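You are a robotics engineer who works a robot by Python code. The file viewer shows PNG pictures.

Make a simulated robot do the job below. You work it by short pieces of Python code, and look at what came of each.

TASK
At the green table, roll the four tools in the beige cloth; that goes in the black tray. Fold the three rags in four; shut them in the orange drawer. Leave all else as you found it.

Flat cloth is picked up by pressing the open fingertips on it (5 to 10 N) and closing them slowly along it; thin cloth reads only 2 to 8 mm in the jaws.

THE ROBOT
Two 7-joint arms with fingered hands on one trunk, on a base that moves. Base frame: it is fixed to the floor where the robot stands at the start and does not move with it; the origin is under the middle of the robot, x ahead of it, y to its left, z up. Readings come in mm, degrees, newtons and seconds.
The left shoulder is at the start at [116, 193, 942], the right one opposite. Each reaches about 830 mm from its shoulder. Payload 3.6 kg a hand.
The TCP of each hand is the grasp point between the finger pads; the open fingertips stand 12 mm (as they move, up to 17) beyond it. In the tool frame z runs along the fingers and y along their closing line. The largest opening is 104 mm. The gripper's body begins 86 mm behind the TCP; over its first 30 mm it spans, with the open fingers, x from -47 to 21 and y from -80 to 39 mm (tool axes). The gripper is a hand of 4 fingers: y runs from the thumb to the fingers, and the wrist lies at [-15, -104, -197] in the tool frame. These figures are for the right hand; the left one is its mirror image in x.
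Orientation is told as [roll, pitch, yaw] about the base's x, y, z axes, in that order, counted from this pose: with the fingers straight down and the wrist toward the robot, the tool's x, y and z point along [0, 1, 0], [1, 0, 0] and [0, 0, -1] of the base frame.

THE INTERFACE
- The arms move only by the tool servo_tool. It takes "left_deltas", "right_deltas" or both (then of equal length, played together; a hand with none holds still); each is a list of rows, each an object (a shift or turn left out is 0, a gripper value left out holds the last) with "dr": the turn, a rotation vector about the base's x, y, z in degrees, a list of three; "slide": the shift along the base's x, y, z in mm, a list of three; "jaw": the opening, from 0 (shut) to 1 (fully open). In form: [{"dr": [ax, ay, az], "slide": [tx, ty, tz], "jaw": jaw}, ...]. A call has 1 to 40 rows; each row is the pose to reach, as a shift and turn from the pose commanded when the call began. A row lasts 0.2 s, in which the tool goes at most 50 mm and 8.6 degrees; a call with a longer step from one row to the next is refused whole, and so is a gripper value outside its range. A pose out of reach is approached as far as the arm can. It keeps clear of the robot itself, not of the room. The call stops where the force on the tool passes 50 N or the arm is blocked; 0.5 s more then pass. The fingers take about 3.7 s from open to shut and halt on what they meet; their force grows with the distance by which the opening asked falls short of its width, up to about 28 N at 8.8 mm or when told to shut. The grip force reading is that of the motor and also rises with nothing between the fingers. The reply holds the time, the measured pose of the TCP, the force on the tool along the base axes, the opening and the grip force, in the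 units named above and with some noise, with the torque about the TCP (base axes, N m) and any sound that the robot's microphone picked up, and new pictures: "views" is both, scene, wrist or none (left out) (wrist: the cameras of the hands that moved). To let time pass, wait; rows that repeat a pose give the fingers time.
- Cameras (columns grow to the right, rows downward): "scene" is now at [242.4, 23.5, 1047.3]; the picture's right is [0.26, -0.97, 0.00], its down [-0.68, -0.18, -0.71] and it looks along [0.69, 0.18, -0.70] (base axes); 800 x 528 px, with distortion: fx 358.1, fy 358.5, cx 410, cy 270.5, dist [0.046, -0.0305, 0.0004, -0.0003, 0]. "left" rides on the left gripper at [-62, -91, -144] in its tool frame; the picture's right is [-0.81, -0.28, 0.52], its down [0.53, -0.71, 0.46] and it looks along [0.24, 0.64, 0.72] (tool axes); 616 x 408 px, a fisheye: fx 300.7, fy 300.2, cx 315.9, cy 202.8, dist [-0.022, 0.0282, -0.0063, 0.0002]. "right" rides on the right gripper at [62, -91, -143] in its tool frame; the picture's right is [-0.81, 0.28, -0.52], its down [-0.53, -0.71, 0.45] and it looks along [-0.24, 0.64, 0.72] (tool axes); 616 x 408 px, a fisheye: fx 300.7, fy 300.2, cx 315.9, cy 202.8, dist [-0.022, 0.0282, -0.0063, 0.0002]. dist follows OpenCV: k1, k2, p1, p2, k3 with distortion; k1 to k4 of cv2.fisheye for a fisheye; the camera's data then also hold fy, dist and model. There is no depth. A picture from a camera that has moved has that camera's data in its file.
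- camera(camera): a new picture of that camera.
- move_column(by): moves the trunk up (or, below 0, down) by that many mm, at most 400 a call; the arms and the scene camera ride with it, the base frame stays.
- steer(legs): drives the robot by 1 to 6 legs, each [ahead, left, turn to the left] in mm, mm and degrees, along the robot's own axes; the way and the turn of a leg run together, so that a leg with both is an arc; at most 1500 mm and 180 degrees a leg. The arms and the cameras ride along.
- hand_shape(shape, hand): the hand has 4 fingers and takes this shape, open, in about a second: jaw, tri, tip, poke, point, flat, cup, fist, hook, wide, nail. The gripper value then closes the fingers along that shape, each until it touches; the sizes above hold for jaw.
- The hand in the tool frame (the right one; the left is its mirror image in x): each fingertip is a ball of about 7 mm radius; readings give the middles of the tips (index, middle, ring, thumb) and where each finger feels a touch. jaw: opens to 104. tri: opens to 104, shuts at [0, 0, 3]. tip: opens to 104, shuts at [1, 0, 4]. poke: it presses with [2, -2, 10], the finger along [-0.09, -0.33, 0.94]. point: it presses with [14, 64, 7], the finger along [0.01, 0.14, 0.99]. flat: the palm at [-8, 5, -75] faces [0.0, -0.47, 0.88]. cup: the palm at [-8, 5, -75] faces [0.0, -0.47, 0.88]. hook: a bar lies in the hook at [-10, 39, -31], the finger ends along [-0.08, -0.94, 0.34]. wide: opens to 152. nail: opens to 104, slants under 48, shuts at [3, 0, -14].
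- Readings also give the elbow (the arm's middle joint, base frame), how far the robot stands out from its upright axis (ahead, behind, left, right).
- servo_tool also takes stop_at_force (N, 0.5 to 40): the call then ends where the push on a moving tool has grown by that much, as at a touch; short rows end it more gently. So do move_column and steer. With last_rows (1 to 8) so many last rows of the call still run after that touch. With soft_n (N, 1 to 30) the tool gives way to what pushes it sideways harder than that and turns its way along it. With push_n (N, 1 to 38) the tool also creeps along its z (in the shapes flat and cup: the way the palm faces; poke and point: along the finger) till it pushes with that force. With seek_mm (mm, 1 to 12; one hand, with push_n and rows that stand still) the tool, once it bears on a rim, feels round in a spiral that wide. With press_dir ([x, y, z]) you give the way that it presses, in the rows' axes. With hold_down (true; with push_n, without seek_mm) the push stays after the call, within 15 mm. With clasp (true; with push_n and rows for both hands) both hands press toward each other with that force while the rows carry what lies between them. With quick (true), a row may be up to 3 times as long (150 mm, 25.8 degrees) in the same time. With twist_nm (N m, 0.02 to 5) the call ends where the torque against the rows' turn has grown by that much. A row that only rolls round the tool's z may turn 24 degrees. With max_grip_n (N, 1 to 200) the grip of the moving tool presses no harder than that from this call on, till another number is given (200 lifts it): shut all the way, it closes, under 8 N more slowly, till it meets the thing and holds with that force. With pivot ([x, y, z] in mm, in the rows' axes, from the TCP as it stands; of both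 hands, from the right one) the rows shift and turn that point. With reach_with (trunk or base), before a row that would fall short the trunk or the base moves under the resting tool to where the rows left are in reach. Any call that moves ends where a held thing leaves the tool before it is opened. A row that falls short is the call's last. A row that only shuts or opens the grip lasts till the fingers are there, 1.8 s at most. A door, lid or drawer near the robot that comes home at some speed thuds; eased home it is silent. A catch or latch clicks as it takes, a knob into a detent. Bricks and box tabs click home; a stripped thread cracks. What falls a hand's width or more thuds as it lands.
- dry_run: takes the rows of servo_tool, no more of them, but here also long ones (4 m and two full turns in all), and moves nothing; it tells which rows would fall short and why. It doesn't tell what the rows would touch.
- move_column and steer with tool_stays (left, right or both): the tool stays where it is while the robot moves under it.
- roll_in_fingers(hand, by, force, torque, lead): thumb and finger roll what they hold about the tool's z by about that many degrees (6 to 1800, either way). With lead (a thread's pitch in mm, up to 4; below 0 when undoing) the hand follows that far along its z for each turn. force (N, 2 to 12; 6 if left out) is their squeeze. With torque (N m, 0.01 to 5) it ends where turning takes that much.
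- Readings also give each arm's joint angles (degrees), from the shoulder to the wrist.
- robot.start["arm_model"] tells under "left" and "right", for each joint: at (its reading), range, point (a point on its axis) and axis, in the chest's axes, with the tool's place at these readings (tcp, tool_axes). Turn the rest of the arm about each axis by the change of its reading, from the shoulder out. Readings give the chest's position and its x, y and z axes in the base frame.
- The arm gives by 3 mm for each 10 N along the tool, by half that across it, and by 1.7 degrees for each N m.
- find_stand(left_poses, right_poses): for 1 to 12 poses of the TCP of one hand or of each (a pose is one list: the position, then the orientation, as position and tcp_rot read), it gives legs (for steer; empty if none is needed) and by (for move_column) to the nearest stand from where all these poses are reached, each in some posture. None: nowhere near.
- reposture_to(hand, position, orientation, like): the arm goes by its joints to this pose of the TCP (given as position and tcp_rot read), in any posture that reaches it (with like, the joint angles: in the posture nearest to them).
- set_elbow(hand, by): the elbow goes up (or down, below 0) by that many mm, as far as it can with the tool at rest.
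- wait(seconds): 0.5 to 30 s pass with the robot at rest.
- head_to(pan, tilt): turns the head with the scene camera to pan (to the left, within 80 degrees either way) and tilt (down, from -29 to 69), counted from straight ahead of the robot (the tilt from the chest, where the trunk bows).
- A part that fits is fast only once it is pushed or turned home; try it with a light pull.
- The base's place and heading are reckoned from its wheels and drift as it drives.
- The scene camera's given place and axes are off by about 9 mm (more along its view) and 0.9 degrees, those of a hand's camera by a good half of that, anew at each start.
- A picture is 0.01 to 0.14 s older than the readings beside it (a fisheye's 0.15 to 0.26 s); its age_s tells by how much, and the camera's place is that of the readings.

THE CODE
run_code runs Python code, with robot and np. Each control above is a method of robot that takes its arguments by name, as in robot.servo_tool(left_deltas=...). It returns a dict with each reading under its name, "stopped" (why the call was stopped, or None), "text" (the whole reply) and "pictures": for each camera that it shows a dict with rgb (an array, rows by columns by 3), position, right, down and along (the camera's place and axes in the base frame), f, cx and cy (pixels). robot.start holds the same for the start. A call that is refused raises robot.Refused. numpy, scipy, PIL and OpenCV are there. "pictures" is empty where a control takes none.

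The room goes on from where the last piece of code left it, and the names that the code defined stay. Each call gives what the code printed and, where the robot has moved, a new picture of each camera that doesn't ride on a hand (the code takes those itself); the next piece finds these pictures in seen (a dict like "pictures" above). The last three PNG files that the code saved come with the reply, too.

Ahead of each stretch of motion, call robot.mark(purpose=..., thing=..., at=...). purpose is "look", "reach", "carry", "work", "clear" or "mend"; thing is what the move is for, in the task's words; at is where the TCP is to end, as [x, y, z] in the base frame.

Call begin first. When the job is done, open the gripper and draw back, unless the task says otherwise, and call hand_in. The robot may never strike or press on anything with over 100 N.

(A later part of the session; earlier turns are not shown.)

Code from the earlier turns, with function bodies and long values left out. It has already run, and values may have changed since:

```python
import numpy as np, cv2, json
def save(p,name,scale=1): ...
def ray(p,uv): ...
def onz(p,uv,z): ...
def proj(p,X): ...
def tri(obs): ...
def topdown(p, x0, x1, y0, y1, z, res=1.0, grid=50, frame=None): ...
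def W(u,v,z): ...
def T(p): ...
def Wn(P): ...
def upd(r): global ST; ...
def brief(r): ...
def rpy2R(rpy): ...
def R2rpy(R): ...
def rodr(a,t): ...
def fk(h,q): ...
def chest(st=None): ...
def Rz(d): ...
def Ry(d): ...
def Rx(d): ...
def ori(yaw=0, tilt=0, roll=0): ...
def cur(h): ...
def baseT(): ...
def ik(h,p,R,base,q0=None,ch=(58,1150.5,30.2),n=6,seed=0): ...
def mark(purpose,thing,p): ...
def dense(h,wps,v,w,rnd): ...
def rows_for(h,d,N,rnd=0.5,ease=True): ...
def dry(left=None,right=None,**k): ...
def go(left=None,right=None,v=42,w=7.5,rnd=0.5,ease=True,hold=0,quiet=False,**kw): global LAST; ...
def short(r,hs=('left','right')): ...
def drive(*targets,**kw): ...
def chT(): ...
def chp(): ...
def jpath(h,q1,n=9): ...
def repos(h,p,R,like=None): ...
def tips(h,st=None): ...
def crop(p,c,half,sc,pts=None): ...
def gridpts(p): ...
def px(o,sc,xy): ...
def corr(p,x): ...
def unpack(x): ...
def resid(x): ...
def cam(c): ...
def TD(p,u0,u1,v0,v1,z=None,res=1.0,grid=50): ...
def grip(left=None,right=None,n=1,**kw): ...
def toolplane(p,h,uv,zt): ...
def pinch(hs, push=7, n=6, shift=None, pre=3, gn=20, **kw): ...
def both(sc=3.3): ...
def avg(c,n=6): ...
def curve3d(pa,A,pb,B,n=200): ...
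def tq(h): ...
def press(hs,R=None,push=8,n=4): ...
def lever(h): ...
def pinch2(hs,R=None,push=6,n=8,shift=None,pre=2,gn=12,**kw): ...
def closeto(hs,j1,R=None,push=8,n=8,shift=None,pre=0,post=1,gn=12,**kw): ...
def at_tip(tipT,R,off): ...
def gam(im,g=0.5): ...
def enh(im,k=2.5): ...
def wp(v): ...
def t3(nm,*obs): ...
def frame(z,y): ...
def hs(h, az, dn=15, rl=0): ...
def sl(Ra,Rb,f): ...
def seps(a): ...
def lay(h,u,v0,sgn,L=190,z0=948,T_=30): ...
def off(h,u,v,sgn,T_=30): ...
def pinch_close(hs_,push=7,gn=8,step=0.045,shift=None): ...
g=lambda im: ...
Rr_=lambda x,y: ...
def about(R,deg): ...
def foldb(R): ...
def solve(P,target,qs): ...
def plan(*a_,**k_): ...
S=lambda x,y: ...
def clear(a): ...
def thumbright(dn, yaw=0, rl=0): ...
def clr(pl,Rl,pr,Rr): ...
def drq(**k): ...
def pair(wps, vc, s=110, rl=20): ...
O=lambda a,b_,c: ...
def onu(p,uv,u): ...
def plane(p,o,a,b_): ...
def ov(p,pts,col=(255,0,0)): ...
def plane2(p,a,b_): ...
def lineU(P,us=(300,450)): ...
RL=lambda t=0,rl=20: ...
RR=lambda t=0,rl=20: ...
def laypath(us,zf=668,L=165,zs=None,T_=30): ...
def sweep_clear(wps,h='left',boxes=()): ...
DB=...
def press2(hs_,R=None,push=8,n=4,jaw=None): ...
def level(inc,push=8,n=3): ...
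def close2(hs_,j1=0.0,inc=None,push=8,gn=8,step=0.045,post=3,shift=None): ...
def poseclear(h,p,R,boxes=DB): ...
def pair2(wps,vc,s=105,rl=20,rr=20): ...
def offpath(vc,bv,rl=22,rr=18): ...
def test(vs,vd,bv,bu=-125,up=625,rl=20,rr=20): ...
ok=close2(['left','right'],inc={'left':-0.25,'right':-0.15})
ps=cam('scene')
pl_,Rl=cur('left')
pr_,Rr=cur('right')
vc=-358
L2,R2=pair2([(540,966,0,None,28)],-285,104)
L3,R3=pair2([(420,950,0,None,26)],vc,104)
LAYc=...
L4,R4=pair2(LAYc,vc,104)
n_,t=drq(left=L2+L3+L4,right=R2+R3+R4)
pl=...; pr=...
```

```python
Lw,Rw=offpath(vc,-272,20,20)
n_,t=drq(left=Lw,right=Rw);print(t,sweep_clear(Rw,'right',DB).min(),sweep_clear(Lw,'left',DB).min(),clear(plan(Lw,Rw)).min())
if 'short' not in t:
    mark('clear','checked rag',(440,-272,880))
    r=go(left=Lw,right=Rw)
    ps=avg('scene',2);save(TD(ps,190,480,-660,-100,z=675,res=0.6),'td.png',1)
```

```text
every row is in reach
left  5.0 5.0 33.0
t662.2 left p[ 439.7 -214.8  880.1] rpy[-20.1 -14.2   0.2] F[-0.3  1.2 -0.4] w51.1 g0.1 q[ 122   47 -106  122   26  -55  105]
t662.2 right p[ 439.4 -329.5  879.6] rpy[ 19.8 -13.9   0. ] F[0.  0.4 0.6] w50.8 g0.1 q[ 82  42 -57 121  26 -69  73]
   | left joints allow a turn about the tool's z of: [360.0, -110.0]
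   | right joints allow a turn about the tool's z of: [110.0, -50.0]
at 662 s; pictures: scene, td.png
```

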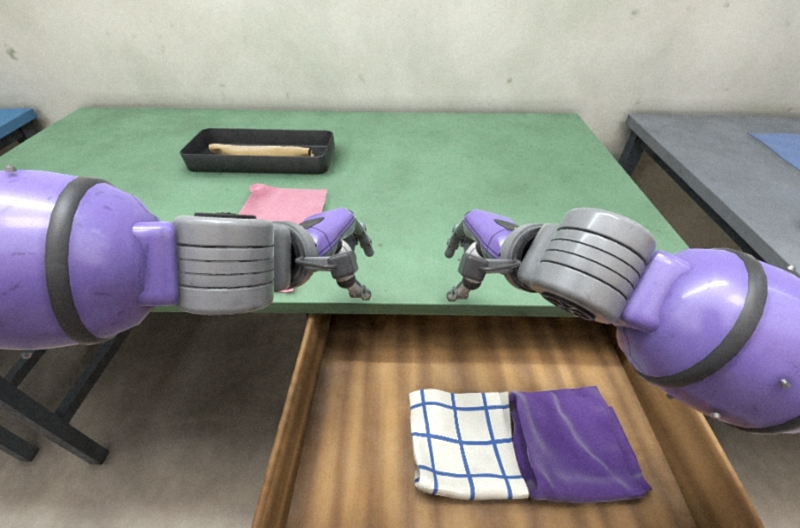

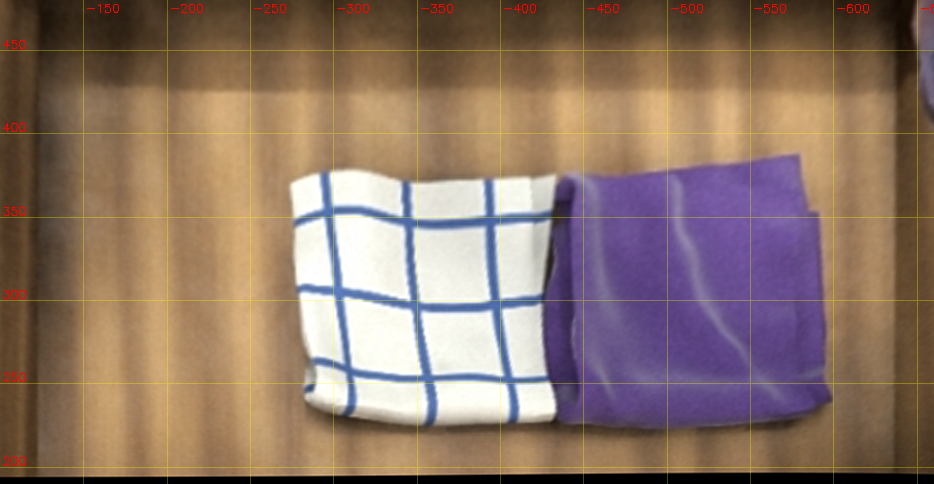

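```python
mark('reach','pink rag',(440,-110,880))
r=drive((-116,-110,0))
ps=avg('scene',3);pl=avg('left',2);pr=avg('right',2)
save(np.hstack([TD(pl,430,830,-130,110,res=0.6),TD(pr,430,830,-130,110,res=0.6),TD(ps,430,830,-130,110,res=0.6)]),'td.png',1)
save(np.hstack([g(pl['rgb']),g(pr['rgb'])]),'lr.png',1.3)
save(TD(ps,190,480,-660,-60,z=668,res=0.6),'td2.png',1)
```

```text
base [-119.55 -105.3     0.1 ]
t664.6 left p[439.9 -50.9 880.1] rpy[-20.1 -14.2   0.5] F[-0.3  0.9 -0.3] w51.1 g0.1 q[ 122   47 -106  122   26  -55  105]
t664.6 right p[ 439.9 -165.5  879.7] rpy[ 19.8 -14.    0.2] F[-0.3  0.4  0.5] w50.8 g0.0 q[ 82  42 -57 121  26 -69  73]
at 665 s; pictures: scene, td.png, lr.png, td2.png
```

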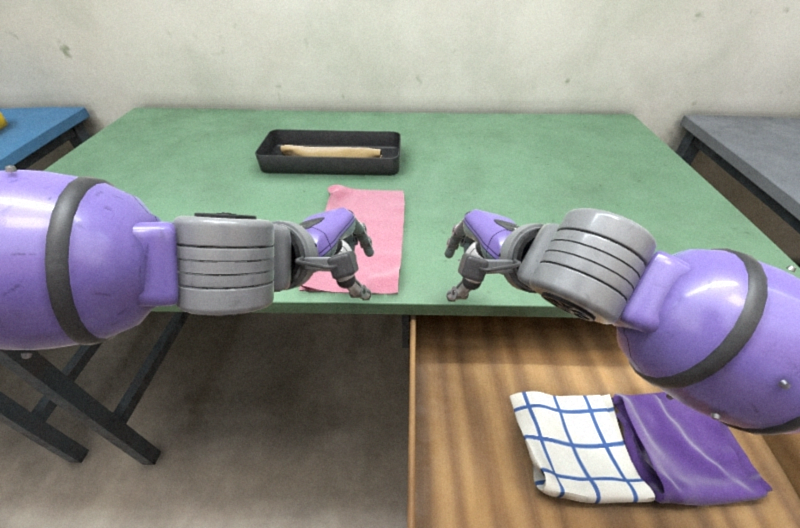

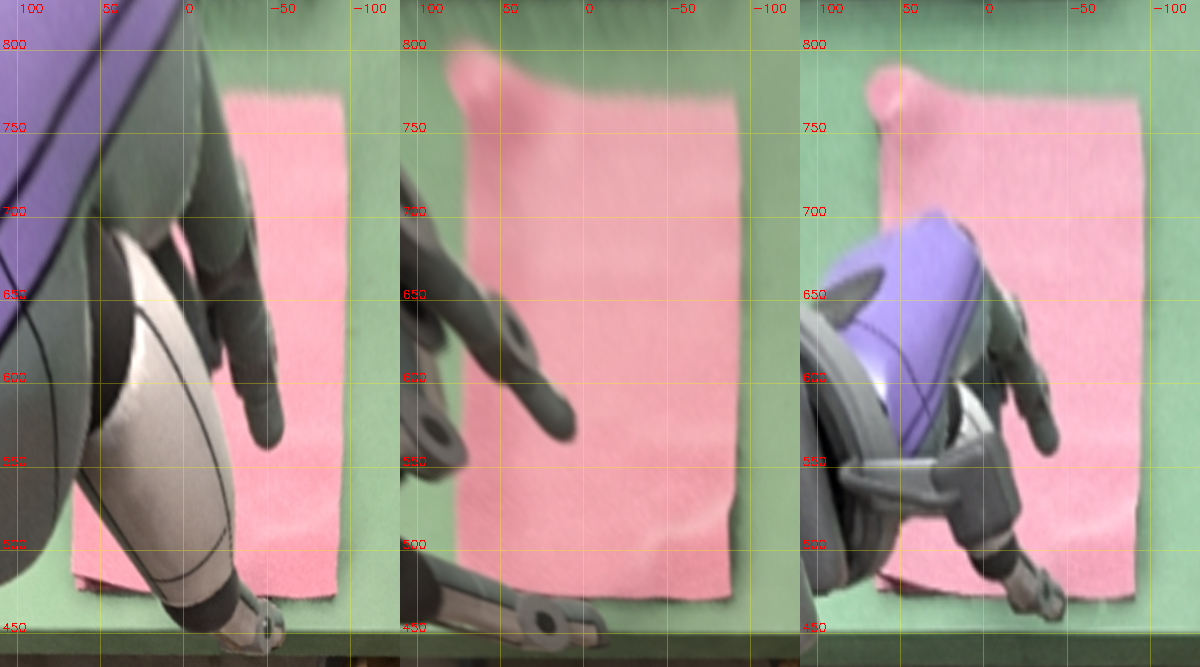

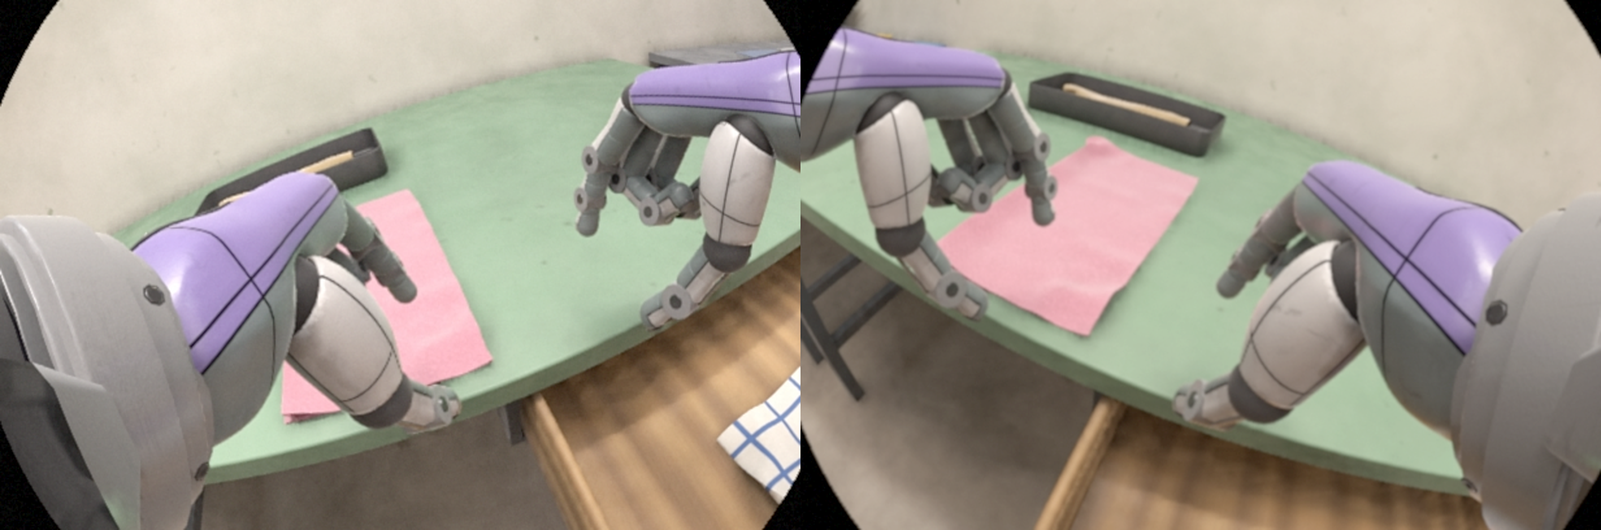

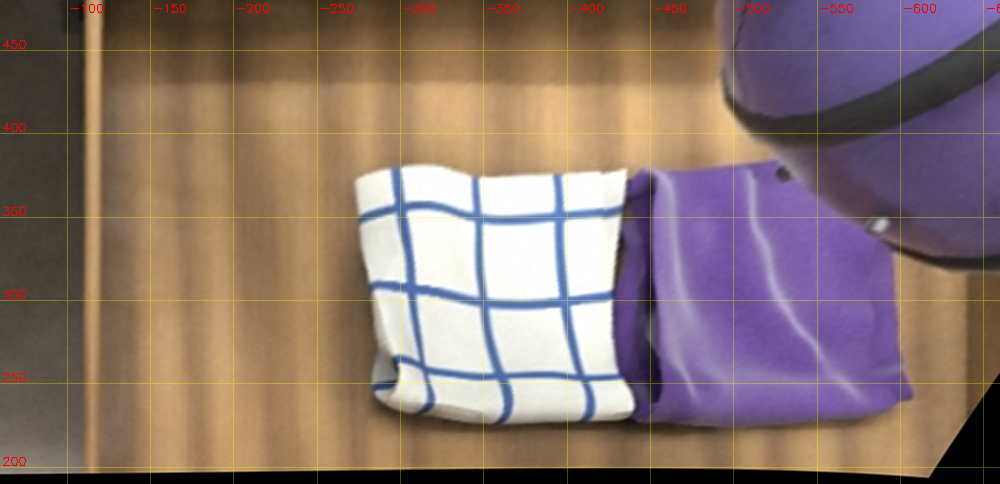

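```python
mark('reach','pink rag',(623,-17,813))
Lw=[((565,18,870),RL(5),0.52,32),((624,35,846),RL(-0.4),0.52,18),((624,35,818),RL(-0.4),0.52,10)]
Rw=[((565,-92,870),RR(5),0.52,32),((622,-70,846),RR(-0.35),0.52,18),((622,-70,818),RR(-0.35),0.52,10)]
n_,t=drq(left=Lw,right=Rw);print(t,clear(plan(Lw,Rw)).min())
if 'short' not in t:
    r=go(left=Lw,right=Rw,max_grip_n=200)
    if not r['stopped']:
        mark('work','pink rag',(623,-17,812))
        level({'left':0,'right':0},push=8,n=5)
    pl=cam('left');pr=cam('right');save(np.hstack([g(pl['rgb']),g(pr['rgb'])]),'lr.png',1.3)
```

```text
every row is in reach
left  33.0
t667.5 left p[624.4  35.  818.1] rpy[-20.1   0.1  -0.2] F[-0.3  0.9 -0.5] w53.3 g0.1 q[ 116   27 -103   50   99  -33   28]
t667.5 right p[622.3 -70.1 817.8] rpy[19.9  0.4 -0.3] F[0.2 0.2 0.5] w53.3 g0.0 q[101   0 -58  38  46 -51  40]
   | left joints allow a turn about the tool's z of: [30.0, -50.0]
   | right joints allow a turn about the tool's z of: [20.0, -20.0]
t668.8 left p[624.4  35.4 813. ] rpy[-20.3   0.2  -0.1] F[-0.5  2.4  8. ] w53.6 g0.1 q[ 115   26 -102   48  100  -33   26]
t668.8 right p[622.4 -70.  813.5] rpy[20.  -0.2 -0.3] F[ 0.8 -1.3  7.3] w53.3 g0.0 q[101   0 -58  37  46 -49  40]
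   | left_touch: [[4.1, 36.1, 11.5], -, -, -]
   | right_touch: [-, -, -, [-6.1, -36.1, 10.7]]
   | left joints allow a turn about the tool's z of: [20.0, -50.0]
   | right joints allow a turn about the tool's z of: [20.0, -20.0]
left lever (array([-16.4,  -0.6]), array([-0.5, -0.5, -8.3])) [0.6, 34.3, 3.8] [0.0, -35.6, 3.0]
right lever (array([ -8.6, -11.9]), array([ 1.3,  0.8, -7.3])) [0.0, 34.4, 4.8] [-0.1, -35.0, 3.0]
at 669 s; pictures: scene, lr.png
```

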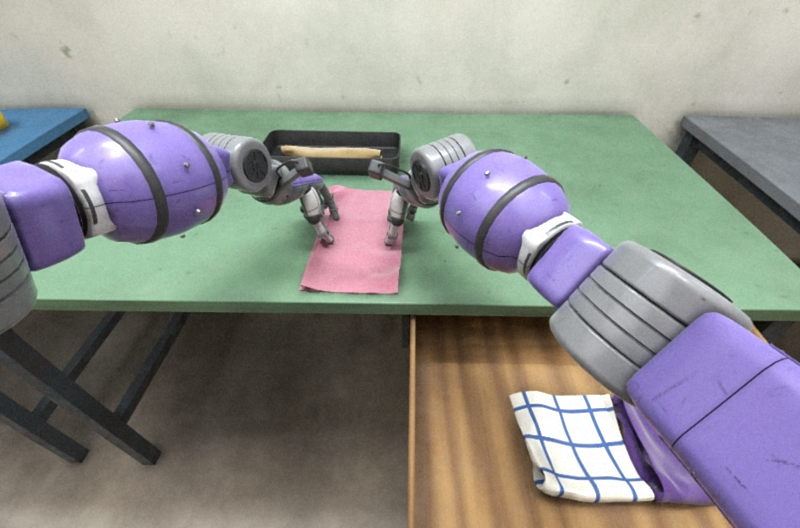

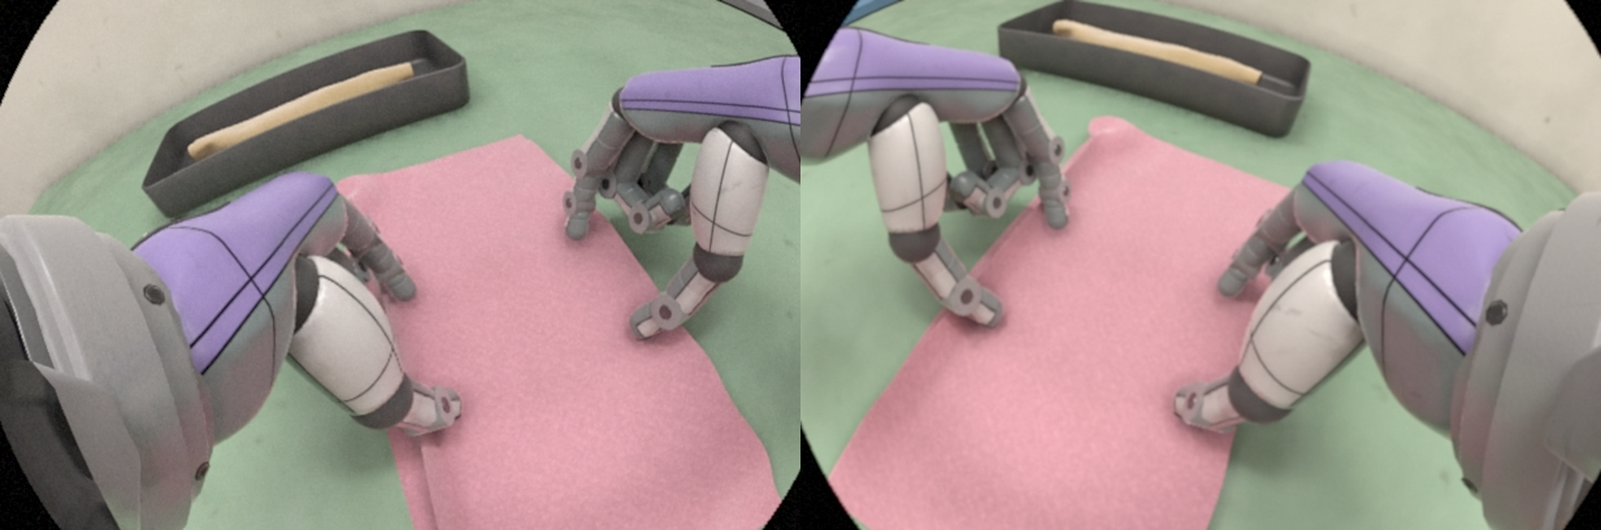

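```python
ok=close2(['left','right'],inc={'left':-0.1,'right':-0.35});print(ok)
ps=cam('scene');pl=cam('left');pr=cam('right');save(np.hstack([g(pl['rgb']),g(pr['rgb'])]),'lr.png',1.3)
save(TD(ps,430,830,-170,130,res=0.6),'td.png',1)
```

```text
t672.1 left p[624.   34.6 811.6] rpy[-20.4   0.1  -0.2] F[-0.2  0.8  8.4] w11.5 g7.8 q[ 115   26 -102   48  100  -33   26]
t672.1 right p[622.3 -69.1 812.6] rpy[20.2  0.2  0. ] F[-0.2  0.1  7.5] w11.2 g7.5 q[101   0 -57  36  47 -49  38]
   | left_touch: [[4.9, 8.2, 10.7], -, -, -]
   | left joints allow a turn about the tool's z of: [20.0, -50.0]
   | right joints allow a turn about the tool's z of: [20.0, -20.0]
left lever (array([-13.7,   7.5]), array([-2.1, -0.2, -8.2])) [-1.3, 8.7, 3.1] [-2.3, -7.6, 0.6]
right lever (array([-1.5,  0.8]), array([ 2.7, -0.2, -7. ])) [0.5, 9.6, 2.4] [2.3, -10.2, 2.2]
True
at 672 s; pictures: scene, lr.png, td.png
```

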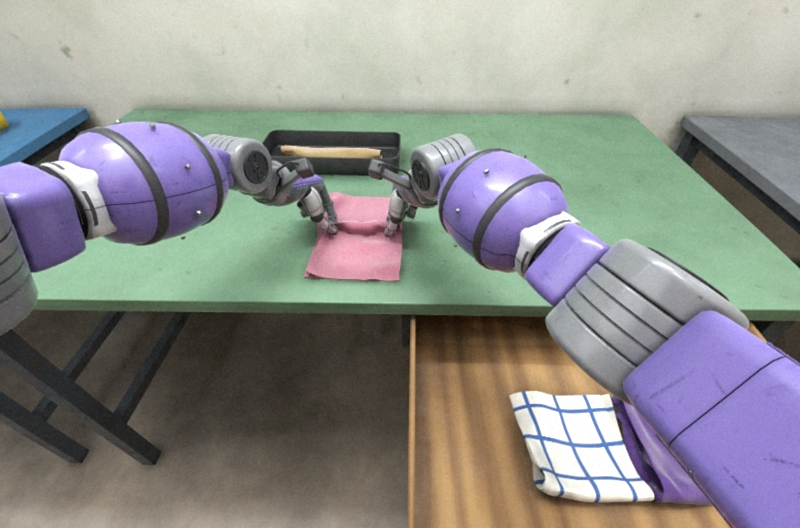

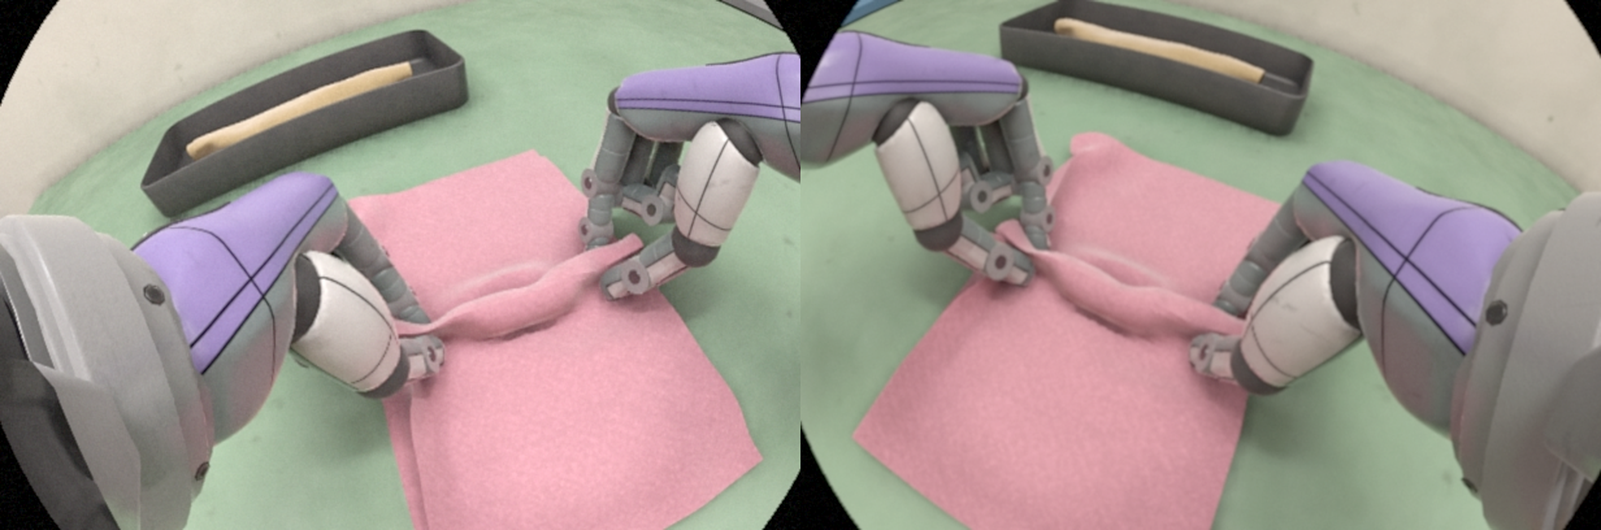

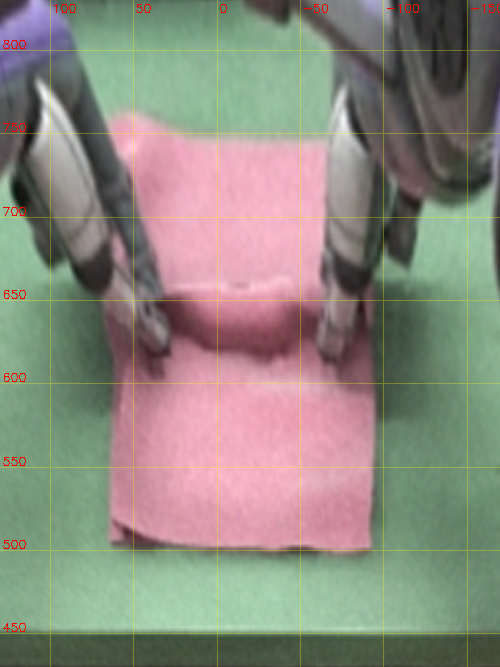

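```python
mark('work','pink rag',(623,-17,958))
pl_,Rl=cur('left');pr_,Rr=cur('right')
r=go(left=[(pl_+[0,0,14],RL(0),None,5),((623,35,865),None,None,12),((621,34,958),None,None,22)],right=[(pr_+[0,0,14],RR(0),None,5),((623,-70,865),None,None,12),((621,-71,958),None,None,22)])
pl=cam('left');pr=cam('right');save(np.hstack([g(pl['rgb']),g(pr['rgb'])]),'lr.png',1.3)
DB[1]=((146,-121,660),(450,-110,761))
vc=-232
L2,R2=pair2([(540,966,0,None,28)],-110,105,17,23);L3,R3=pair2([(420,950,0,None,28)],vc,105,11,29)
LAYp=[(408,850,2,None,22),(390,805,5,None,22),(349,767,9,None,24),(305,735,13,None,24),(274,721,16,None,18),(260,717,16,None,10)]
L4,R4=pair2(LAYp,vc,105,11,29)
n_,t=drq(left=L2+L3+L4,right=R2+R3+R4);print(n_,t,sweep_clear(R2+R3+R4,'right',DB),sweep_clear(L2+L3+L4,'left',DB),clear(plan(L2+L3+L4,R2+R3+R4)))
```

```text
t675.1 left p[621.   34.8 952.4] rpy[-19.7   0.3   0.3] F[-0.3  0.9 -0.8] w11.2 g7.6 q[ 130   30 -102   57   98  -46   34]
t675.1 right p[620.5 -71.3 953. ] rpy[20.1  0.6  0. ] F[0.  0.  0.4] w9.7 g8.3 q[111   2 -53  46  48 -67  42]
   | left joints allow a turn about the tool's z of: [40.0, -60.0]
   | right joints allow a turn about the tool's z of: [30.0, -40.0]
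27 every row is in reach
left  [143. 146. 149. 152. 154. 152. 150. 147. 145. 142. 140. 127. 108.  89.  70.  55.  46.  31.  28.  31.  42.  59.  51.  36.  26.  19.  17.] [143. 146. 149. 152. 154. 153. 150. 148. 145. 142. 140. 128. 109.  89.  71.  55.  46.  34.  30.  39.  44.  36.  25.  18.  14.  12.  12.] [33. 33. 34. 34. 34. 34. 34. 34. 34. 34. 34. 33. 33. 33. 33. 33. 33. 33. 33. 33. 33. 33. 33. 33. 33. 33. 33.]
at 677 s; pictures: scene, lr.png
```

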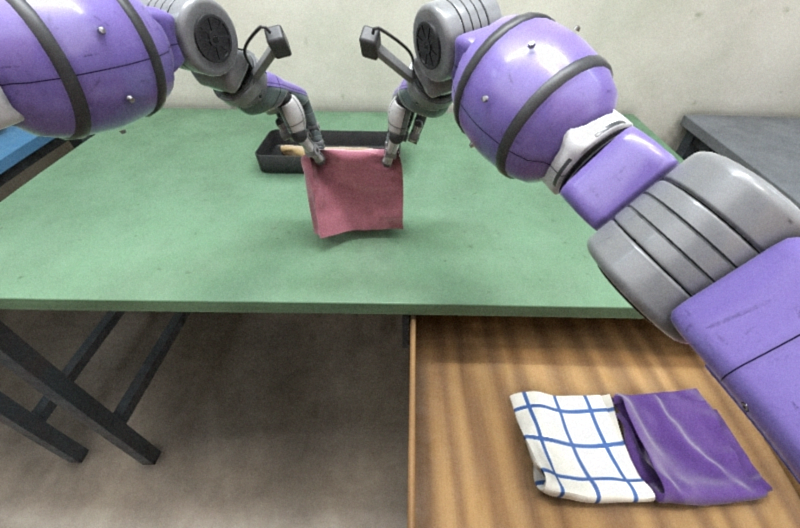

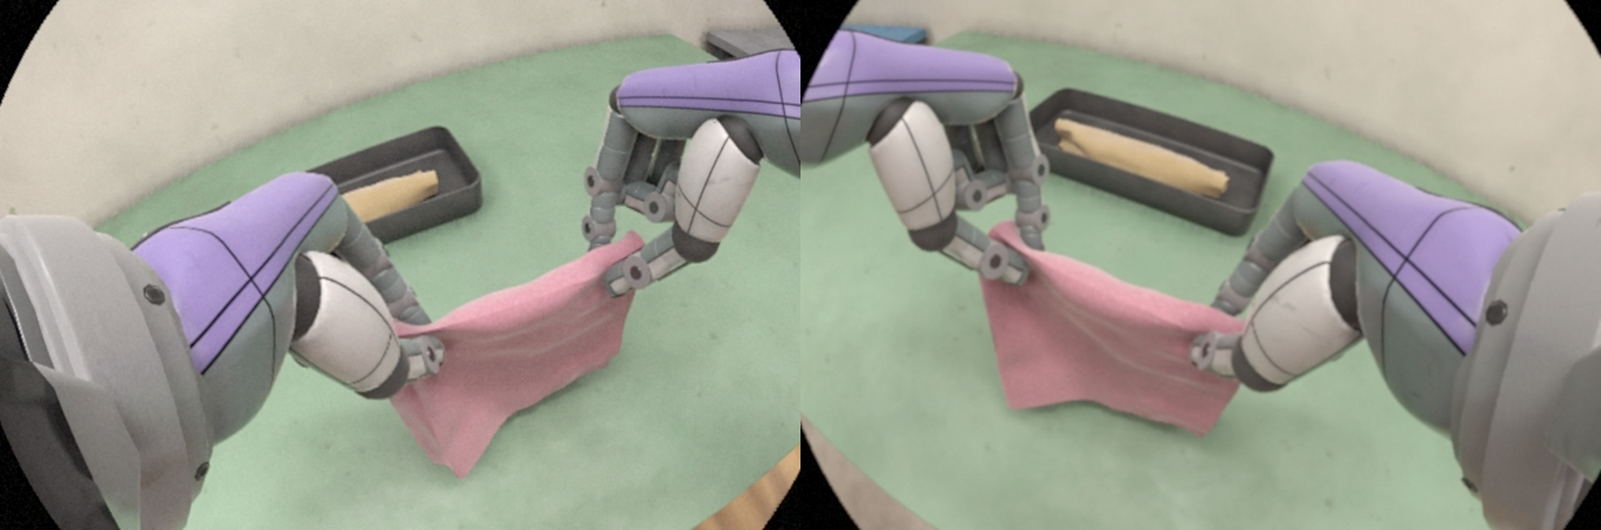

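```python
mark('carry','pink rag',(260,vc,717))
r=go(left=L2+L3,right=R2+R3)
if not r['stopped']: r=go(left=L4,right=R4)
pl=cam('left');pr=cam('right');save(np.hstack([g(pl['rgb']),g(pr['rgb'])]),'lr.png',1.3)
```

```text
t679.9 left p[ 420.3 -180.   949.1] rpy[-11.2   0.2   0. ] F[-0.2  0.7 -0.3] w11.2 g8.2 q[ 146   16 -111  105   69  -62  102]
t679.9 right p[ 420.  -284.8  949.9] rpy[28.7 -0.2  0. ] F[ 0.1 -0.1  0.6] w9.7 g8.1 q[ 80  59 -35 117  68 -68  55]
   | left joints allow a turn about the tool's z of: [50.0, -120.0]
   | right joints allow a turn about the tool's z of: [140.0, -190.0]
t684.0 left p[ 260.1 -179.6  717.7] rpy[-10.8 -15.9  -0.2] F[0.2 0.6 0.2] w11.2 g8.2 q[  93   13 -117  121   -3  -99  122]
t684.0 right p[ 260.1 -284.5  716.8] rpy[ 29.  -15.7   0. ] F[0.1 0.2 0.8] w9.7 g8.1 q[  2  57 -16 128  -1 -21  75]
   | left joints allow a turn about the tool's z of: [240.0, -50.0]
   | right joints allow a turn about the tool's z of: [100.0, -290.0]
at 684 s; pictures: scene, lr.png
```

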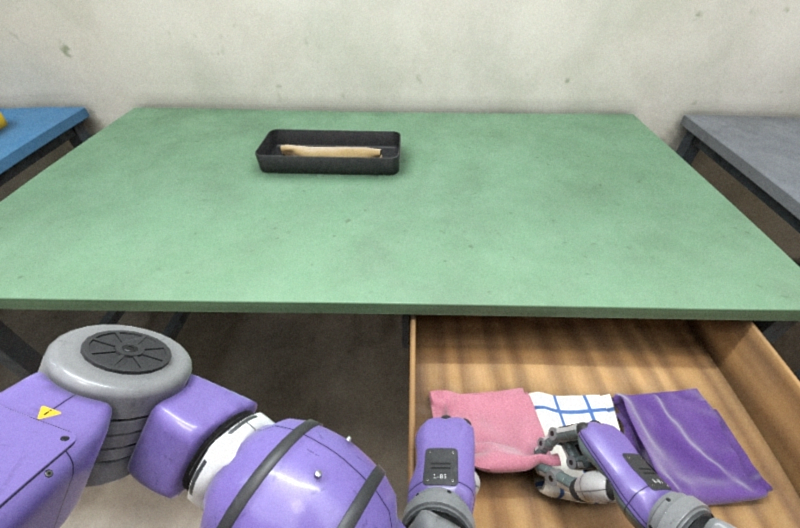

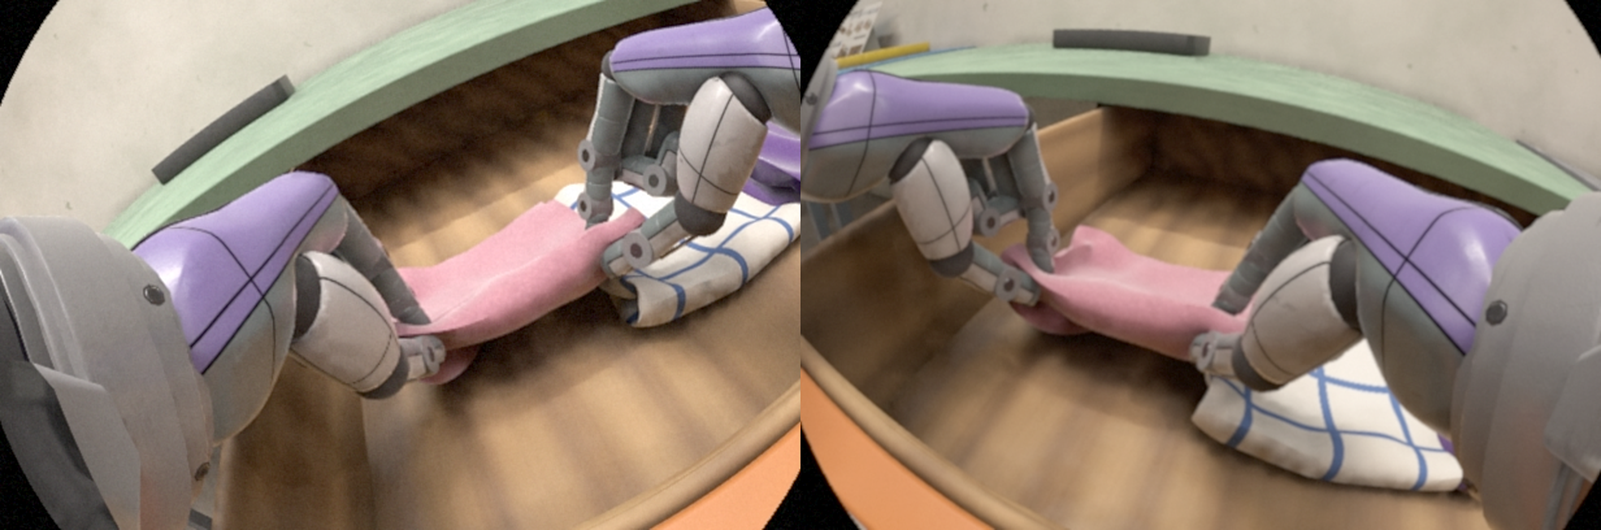

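```python
pl=avg('left',4);pr=avg('right',4);ps=avg('scene',3)
a1,o1=crop(pl,(385,225),(110,90),4);a2,o2=crop(pr,(240,220),(110,90),4)
save(np.hstack([g(a1),g(a2)]),'a.png',1)
save(TD(ps,190,480,-400,-100,z=678,res=0.4),'td.png',1)
```

```text
at 684 s; pictures: a.png, td.png
```

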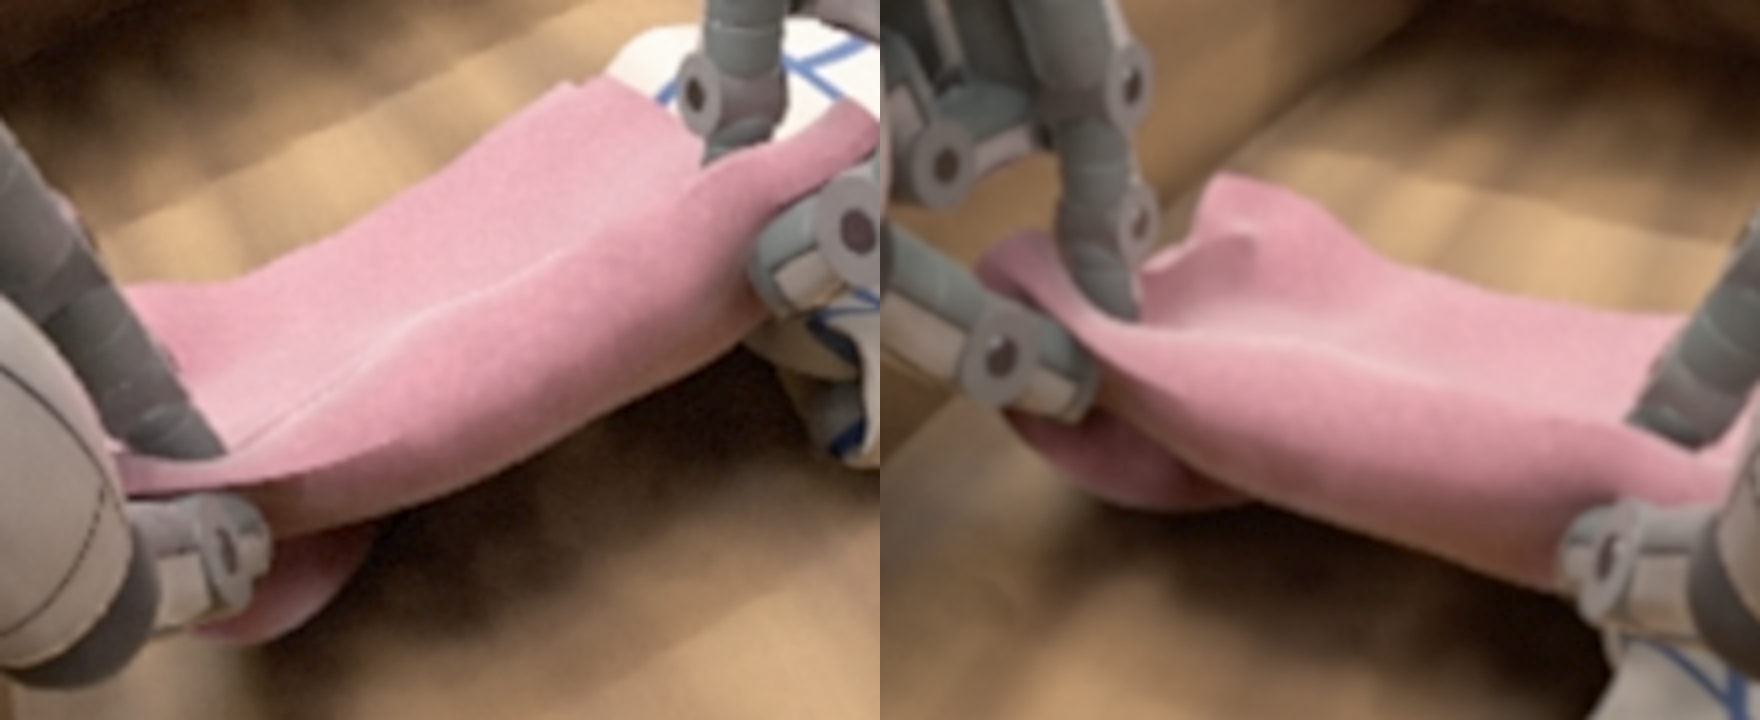

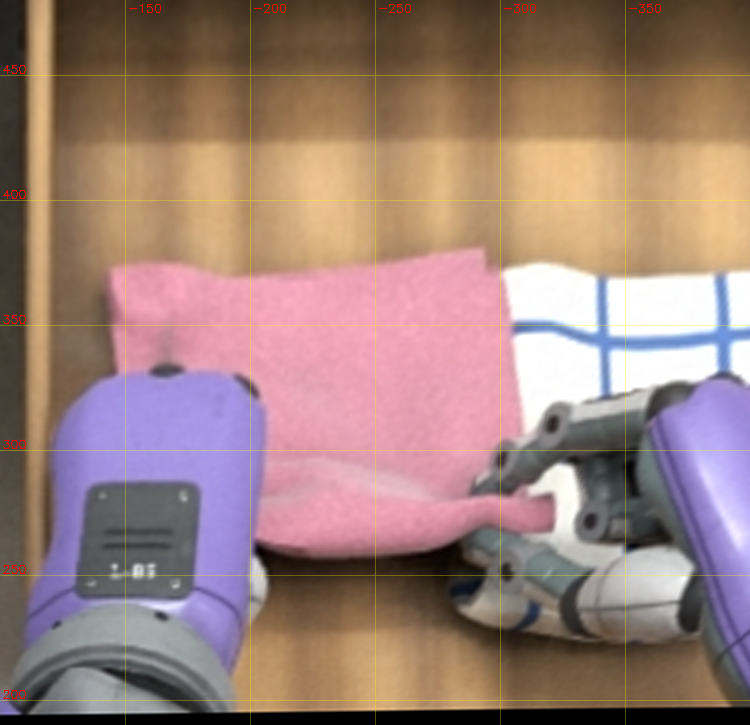

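```python
for z_ in (669,678,686):
    print(z_,'L',[T(onz(pl,px(o1,4,x)[None],z_)[0]).round(0)[:2] for x in ((195,632),(240,645),(300,620),(350,575),(378,530))])
    print(z_,'R',[T(onz(pr,px(o2,4,x)[None],z_)[0]).round(0)[:2] for x in ((125,415),(160,460),(230,503),(300,512),(370,500))])
print(T(pl['position']),T(pr['position']))
```

```text
669 L [array([ 278., -163.]), array([ 270., -171.]), array([ 270., -183.]), array([ 275., -195.]), array([ 283., -203.])]
669 R [array([ 280., -139.]), array([ 272., -155.]), array([ 268., -177.]), array([ 272., -192.]), array([ 282., -203.])]
678 L [array([ 270., -165.]), array([ 263., -173.]), array([ 263., -184.]), array([ 268., -196.]), array([ 275., -204.])]
678 R [array([ 272., -147.]), array([ 264., -163.]), array([ 261., -183.]), array([ 265., -197.]), array([ 274., -208.])]
686 L [array([ 264., -167.]), array([ 257., -174.]), array([ 257., -186.]), array([ 261., -196.]), array([ 268., -204.])]
686 R [array([ 265., -154.]), array([ 258., -169.]), array([ 254., -189.]), array([ 258., -202.]), array([ 267., -213.])]
[ 128.85 -209.93  847.25] [ 127.81 -300.28  842.98]
at 684 s; pictures: none, as the robot has not moved
```

```python
Lw=[((238,-180,718),RL(13,11),None,7)];Rw=[((243,-284.5,718),RR(13,29),None,6)]
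n_,t=drq(left=Lw,right=Rw);print(t,sweep_clear(Rw,'right',DB),sweep_clear(Lw,'left',DB))
if 'short' not in t:
    mark('work','pink rag',(240,vc,718))
    r=go(left=Lw,right=Rw)
    pl=avg('left',3);pr=avg('right',3);ps=avg('scene',2)
    a1,o1=crop(pl,(385,225),(110,90),4);a2,o2=crop(pr,(240,220),(110,90),4)
    save(np.hstack([g(a1),g(a2)]),'a.png',1)
    save(TD(ps,190,480,-400,-100,z=678,res=0.4),'td.png',1)
```

```text
every row is in reach
left  [18. 20. 17. 14.] [12. 13. 13. 10.  8.]
t685.3 left p[ 238.  -180.2  718.1] rpy[-10.8 -13.4  -0.2] F[0.2 0.3 0.1] w11.2 g7.8 q[  91   12 -116  124   -2 -101  122]
t685.3 right p[ 242.6 -284.8  717.8] rpy[ 29.  -13.4  -0.1] F[0.2 0.3 0.6] w9.7 g8.2 q[ -2  60 -14 131  -2 -22  78]
   | left joints allow a turn about the tool's z of: [240.0, -50.0]
   | right joints allow a turn about the tool's z of: [90.0, -290.0]
at 685 s; pictures: scene, a.png, td.png
```

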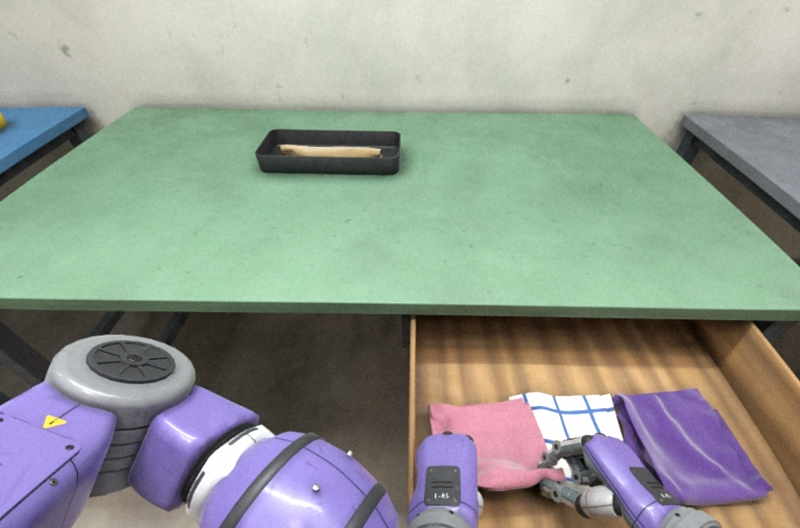

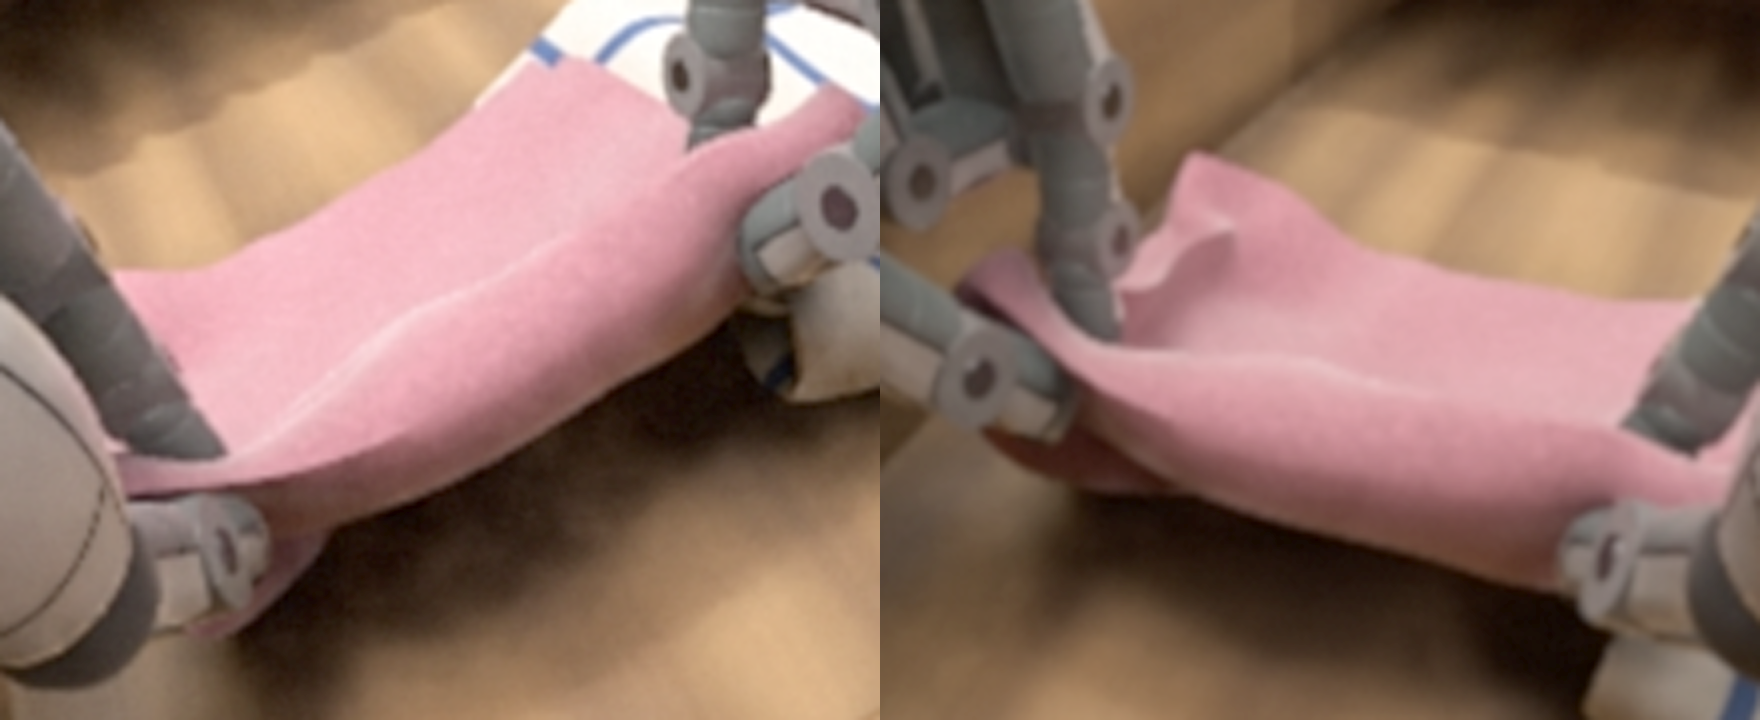

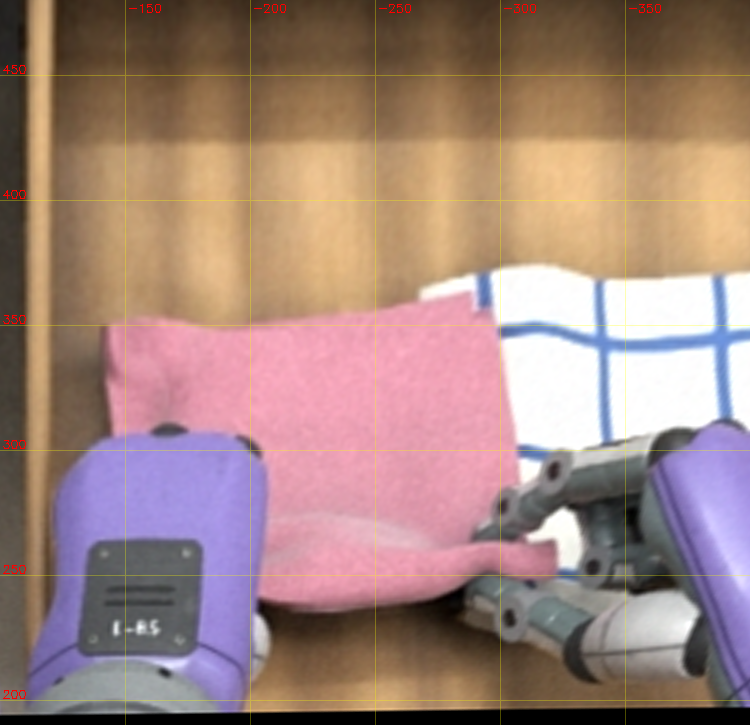

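```python
OFFp=[(239,719,12,0.3,1.0),(228,728,8,0.4,7),(232,758,16,0.44,15)]
Lw,Rw=pair2(OFFp,vc,105,11,29)
l2,r2=pair2([(300,815,26,0.5,34)],-205,125,13,22)
Lw=Lw+l2+[((350,-60,860),RL(30,10),0.5,40)]
Rw=Rw+r2+[((350,-270,860),RR(30,10),0.5,40)]
n_,t=drq(left=Lw,right=Rw);print(t,sweep_clear(Rw,'right',DB),sweep_clear(Lw,'left',DB),clear(plan(Lw,Rw)))
```

```text
every row is in reach
left  [ 13.  13.  12.  12.  10.   7.   8.  11.  23.  48.  75. 105. 111. 104.] [  8.   9.   9.   9.  10.  14.  21.  35.  37.  41.  50.  66.  88. 101.] [33. 33. 33. 33. 34. 34. 34. 40. 53. 55. 60. 70. 75. 79.]
at 685 s; pictures: scene
```

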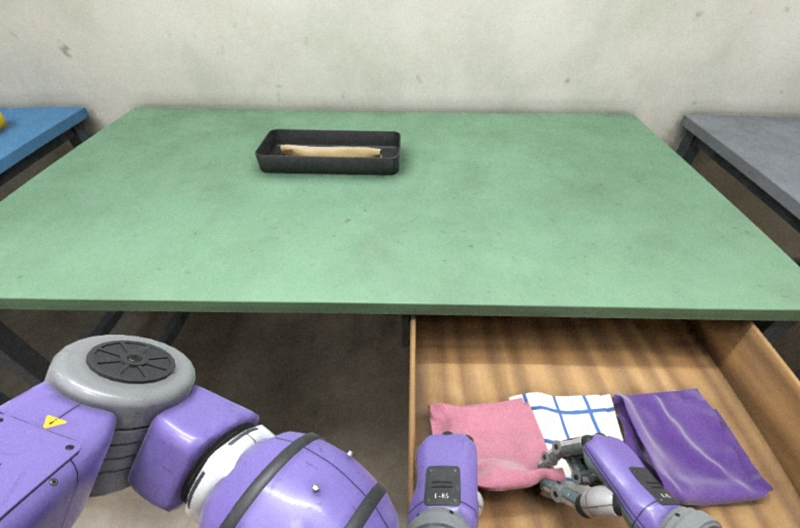

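```python
Lw,Rw=pair2(OFFp,vc,105,11,29)
l2,r2=pair2([(290,812,28,0.45,30)],-205,135,12,22)
Lw=Lw+l2+[((335,30,865),RL(32,10),0.5,40)]
Rw=Rw+r2+[((315,-310,845),RR(46,6),0.42,20)]
n_,t=drq(left=Lw,right=Rw);print(t,sweep_clear(Rw,'right',DB),sweep_clear(Lw,'left',DB),clear(plan(Lw,Rw)))
if 'short' not in t:
    mark('clear','pink rag',(315,-310,845))
    r=go(left=Lw,right=Rw)
    ps=avg('scene',3);save(TD(ps,180,480,-660,-100,z=678,res=0.6),'td.png',1)
    pl=cam('left');pr=cam('right');save(np.hstack([g(pl['rgb']),g(pr['rgb'])]),'lr.png',1.3)
```

```text
left hand would fall short: row 14, 15, 16 (row 14: joint 4 at its end (1 is at the shoulder); short by 36.0 mm and 1.0 degrees; the last pose is in reach with the trunk moved by 50.0 mm; with reach_with the robot looks for a place from which the rows are in reach)
left  [13. 13. 12. 11.  9.  7.  8. 14. 29. 52. 75. 86. 89. 83. 80.] [  8.   9.   9.   9.  11.  14.  21.  34.  35.  37.  44.  58.  83. 114. 121. 120.] [ 33.  33.  33.  33.  34.  34.  35.  41.  55.  60.  71.  94. 122. 156. 190. 208.]
at 685 s; pictures: scene
```

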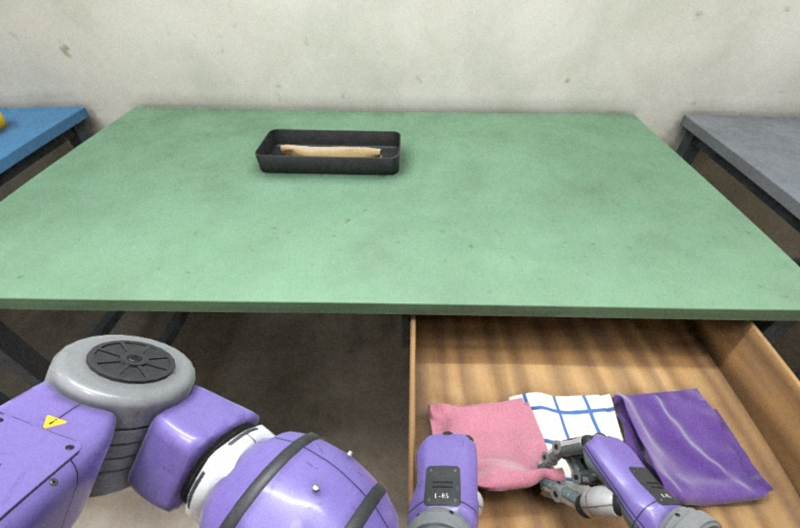

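```python
Lw,Rw=pair2(OFFp,vc,105,11,29)
Lw=Lw+l2+[((375,0,850),RL(34,10),0.5,40)]
Rw=Rw+r2+[((320,-310,842),RR(46,6),0.42,20)]
n_,t=drq(left=Lw,right=Rw);print(t,sweep_clear(Rw,'right',DB),sweep_clear(Lw,'left',DB),clear(plan(Lw,Rw)))
if 'short' not in t:
    mark('clear','pink rag',(320,-310,842))
    r=go(left=Lw,right=Rw)
    ps=avg('scene',3);save(TD(ps,180,480,-660,-100,z=678,res=0.6),'td.png',1)
    pl=cam('left');pr=cam('right');save(np.hstack([g(pl['rgb']),g(pr['rgb'])]),'lr.png',1.3)
```

```text
every row is in reach
left  [13. 13. 12. 11.  9.  7.  8. 14. 29. 52. 75. 87. 87. 81. 76.] [ 8.  9.  9.  9. 12. 15. 24. 35. 34. 39. 48. 63. 87. 84. 78.] [ 33.  33.  33.  33.  34.  34.  35.  45.  55.  59.  75. 100. 132. 165. 182.]
t688.9 left p[374.3   0.6 849.7] rpy[-10.3 -33.7   0.5] F[-0.   0.2  0.6] w51.1 g0.1 q[ 115   52 -122  138  -16  -79  117]
t688.9 right p[ 320.2 -310.3  841.9] rpy[  6.3 -45.6  -0.1] F[-0.3  1.   0.5] w44.3 g0.0 q[  1  41  -8 141 -35 -34  68]
   | left joints allow a turn about the tool's z of: [330.0, -70.0]
   | right joints allow a turn about the tool's z of: [60.0, -70.0]
at 689 s; pictures: scene, td.png, lr.png
```

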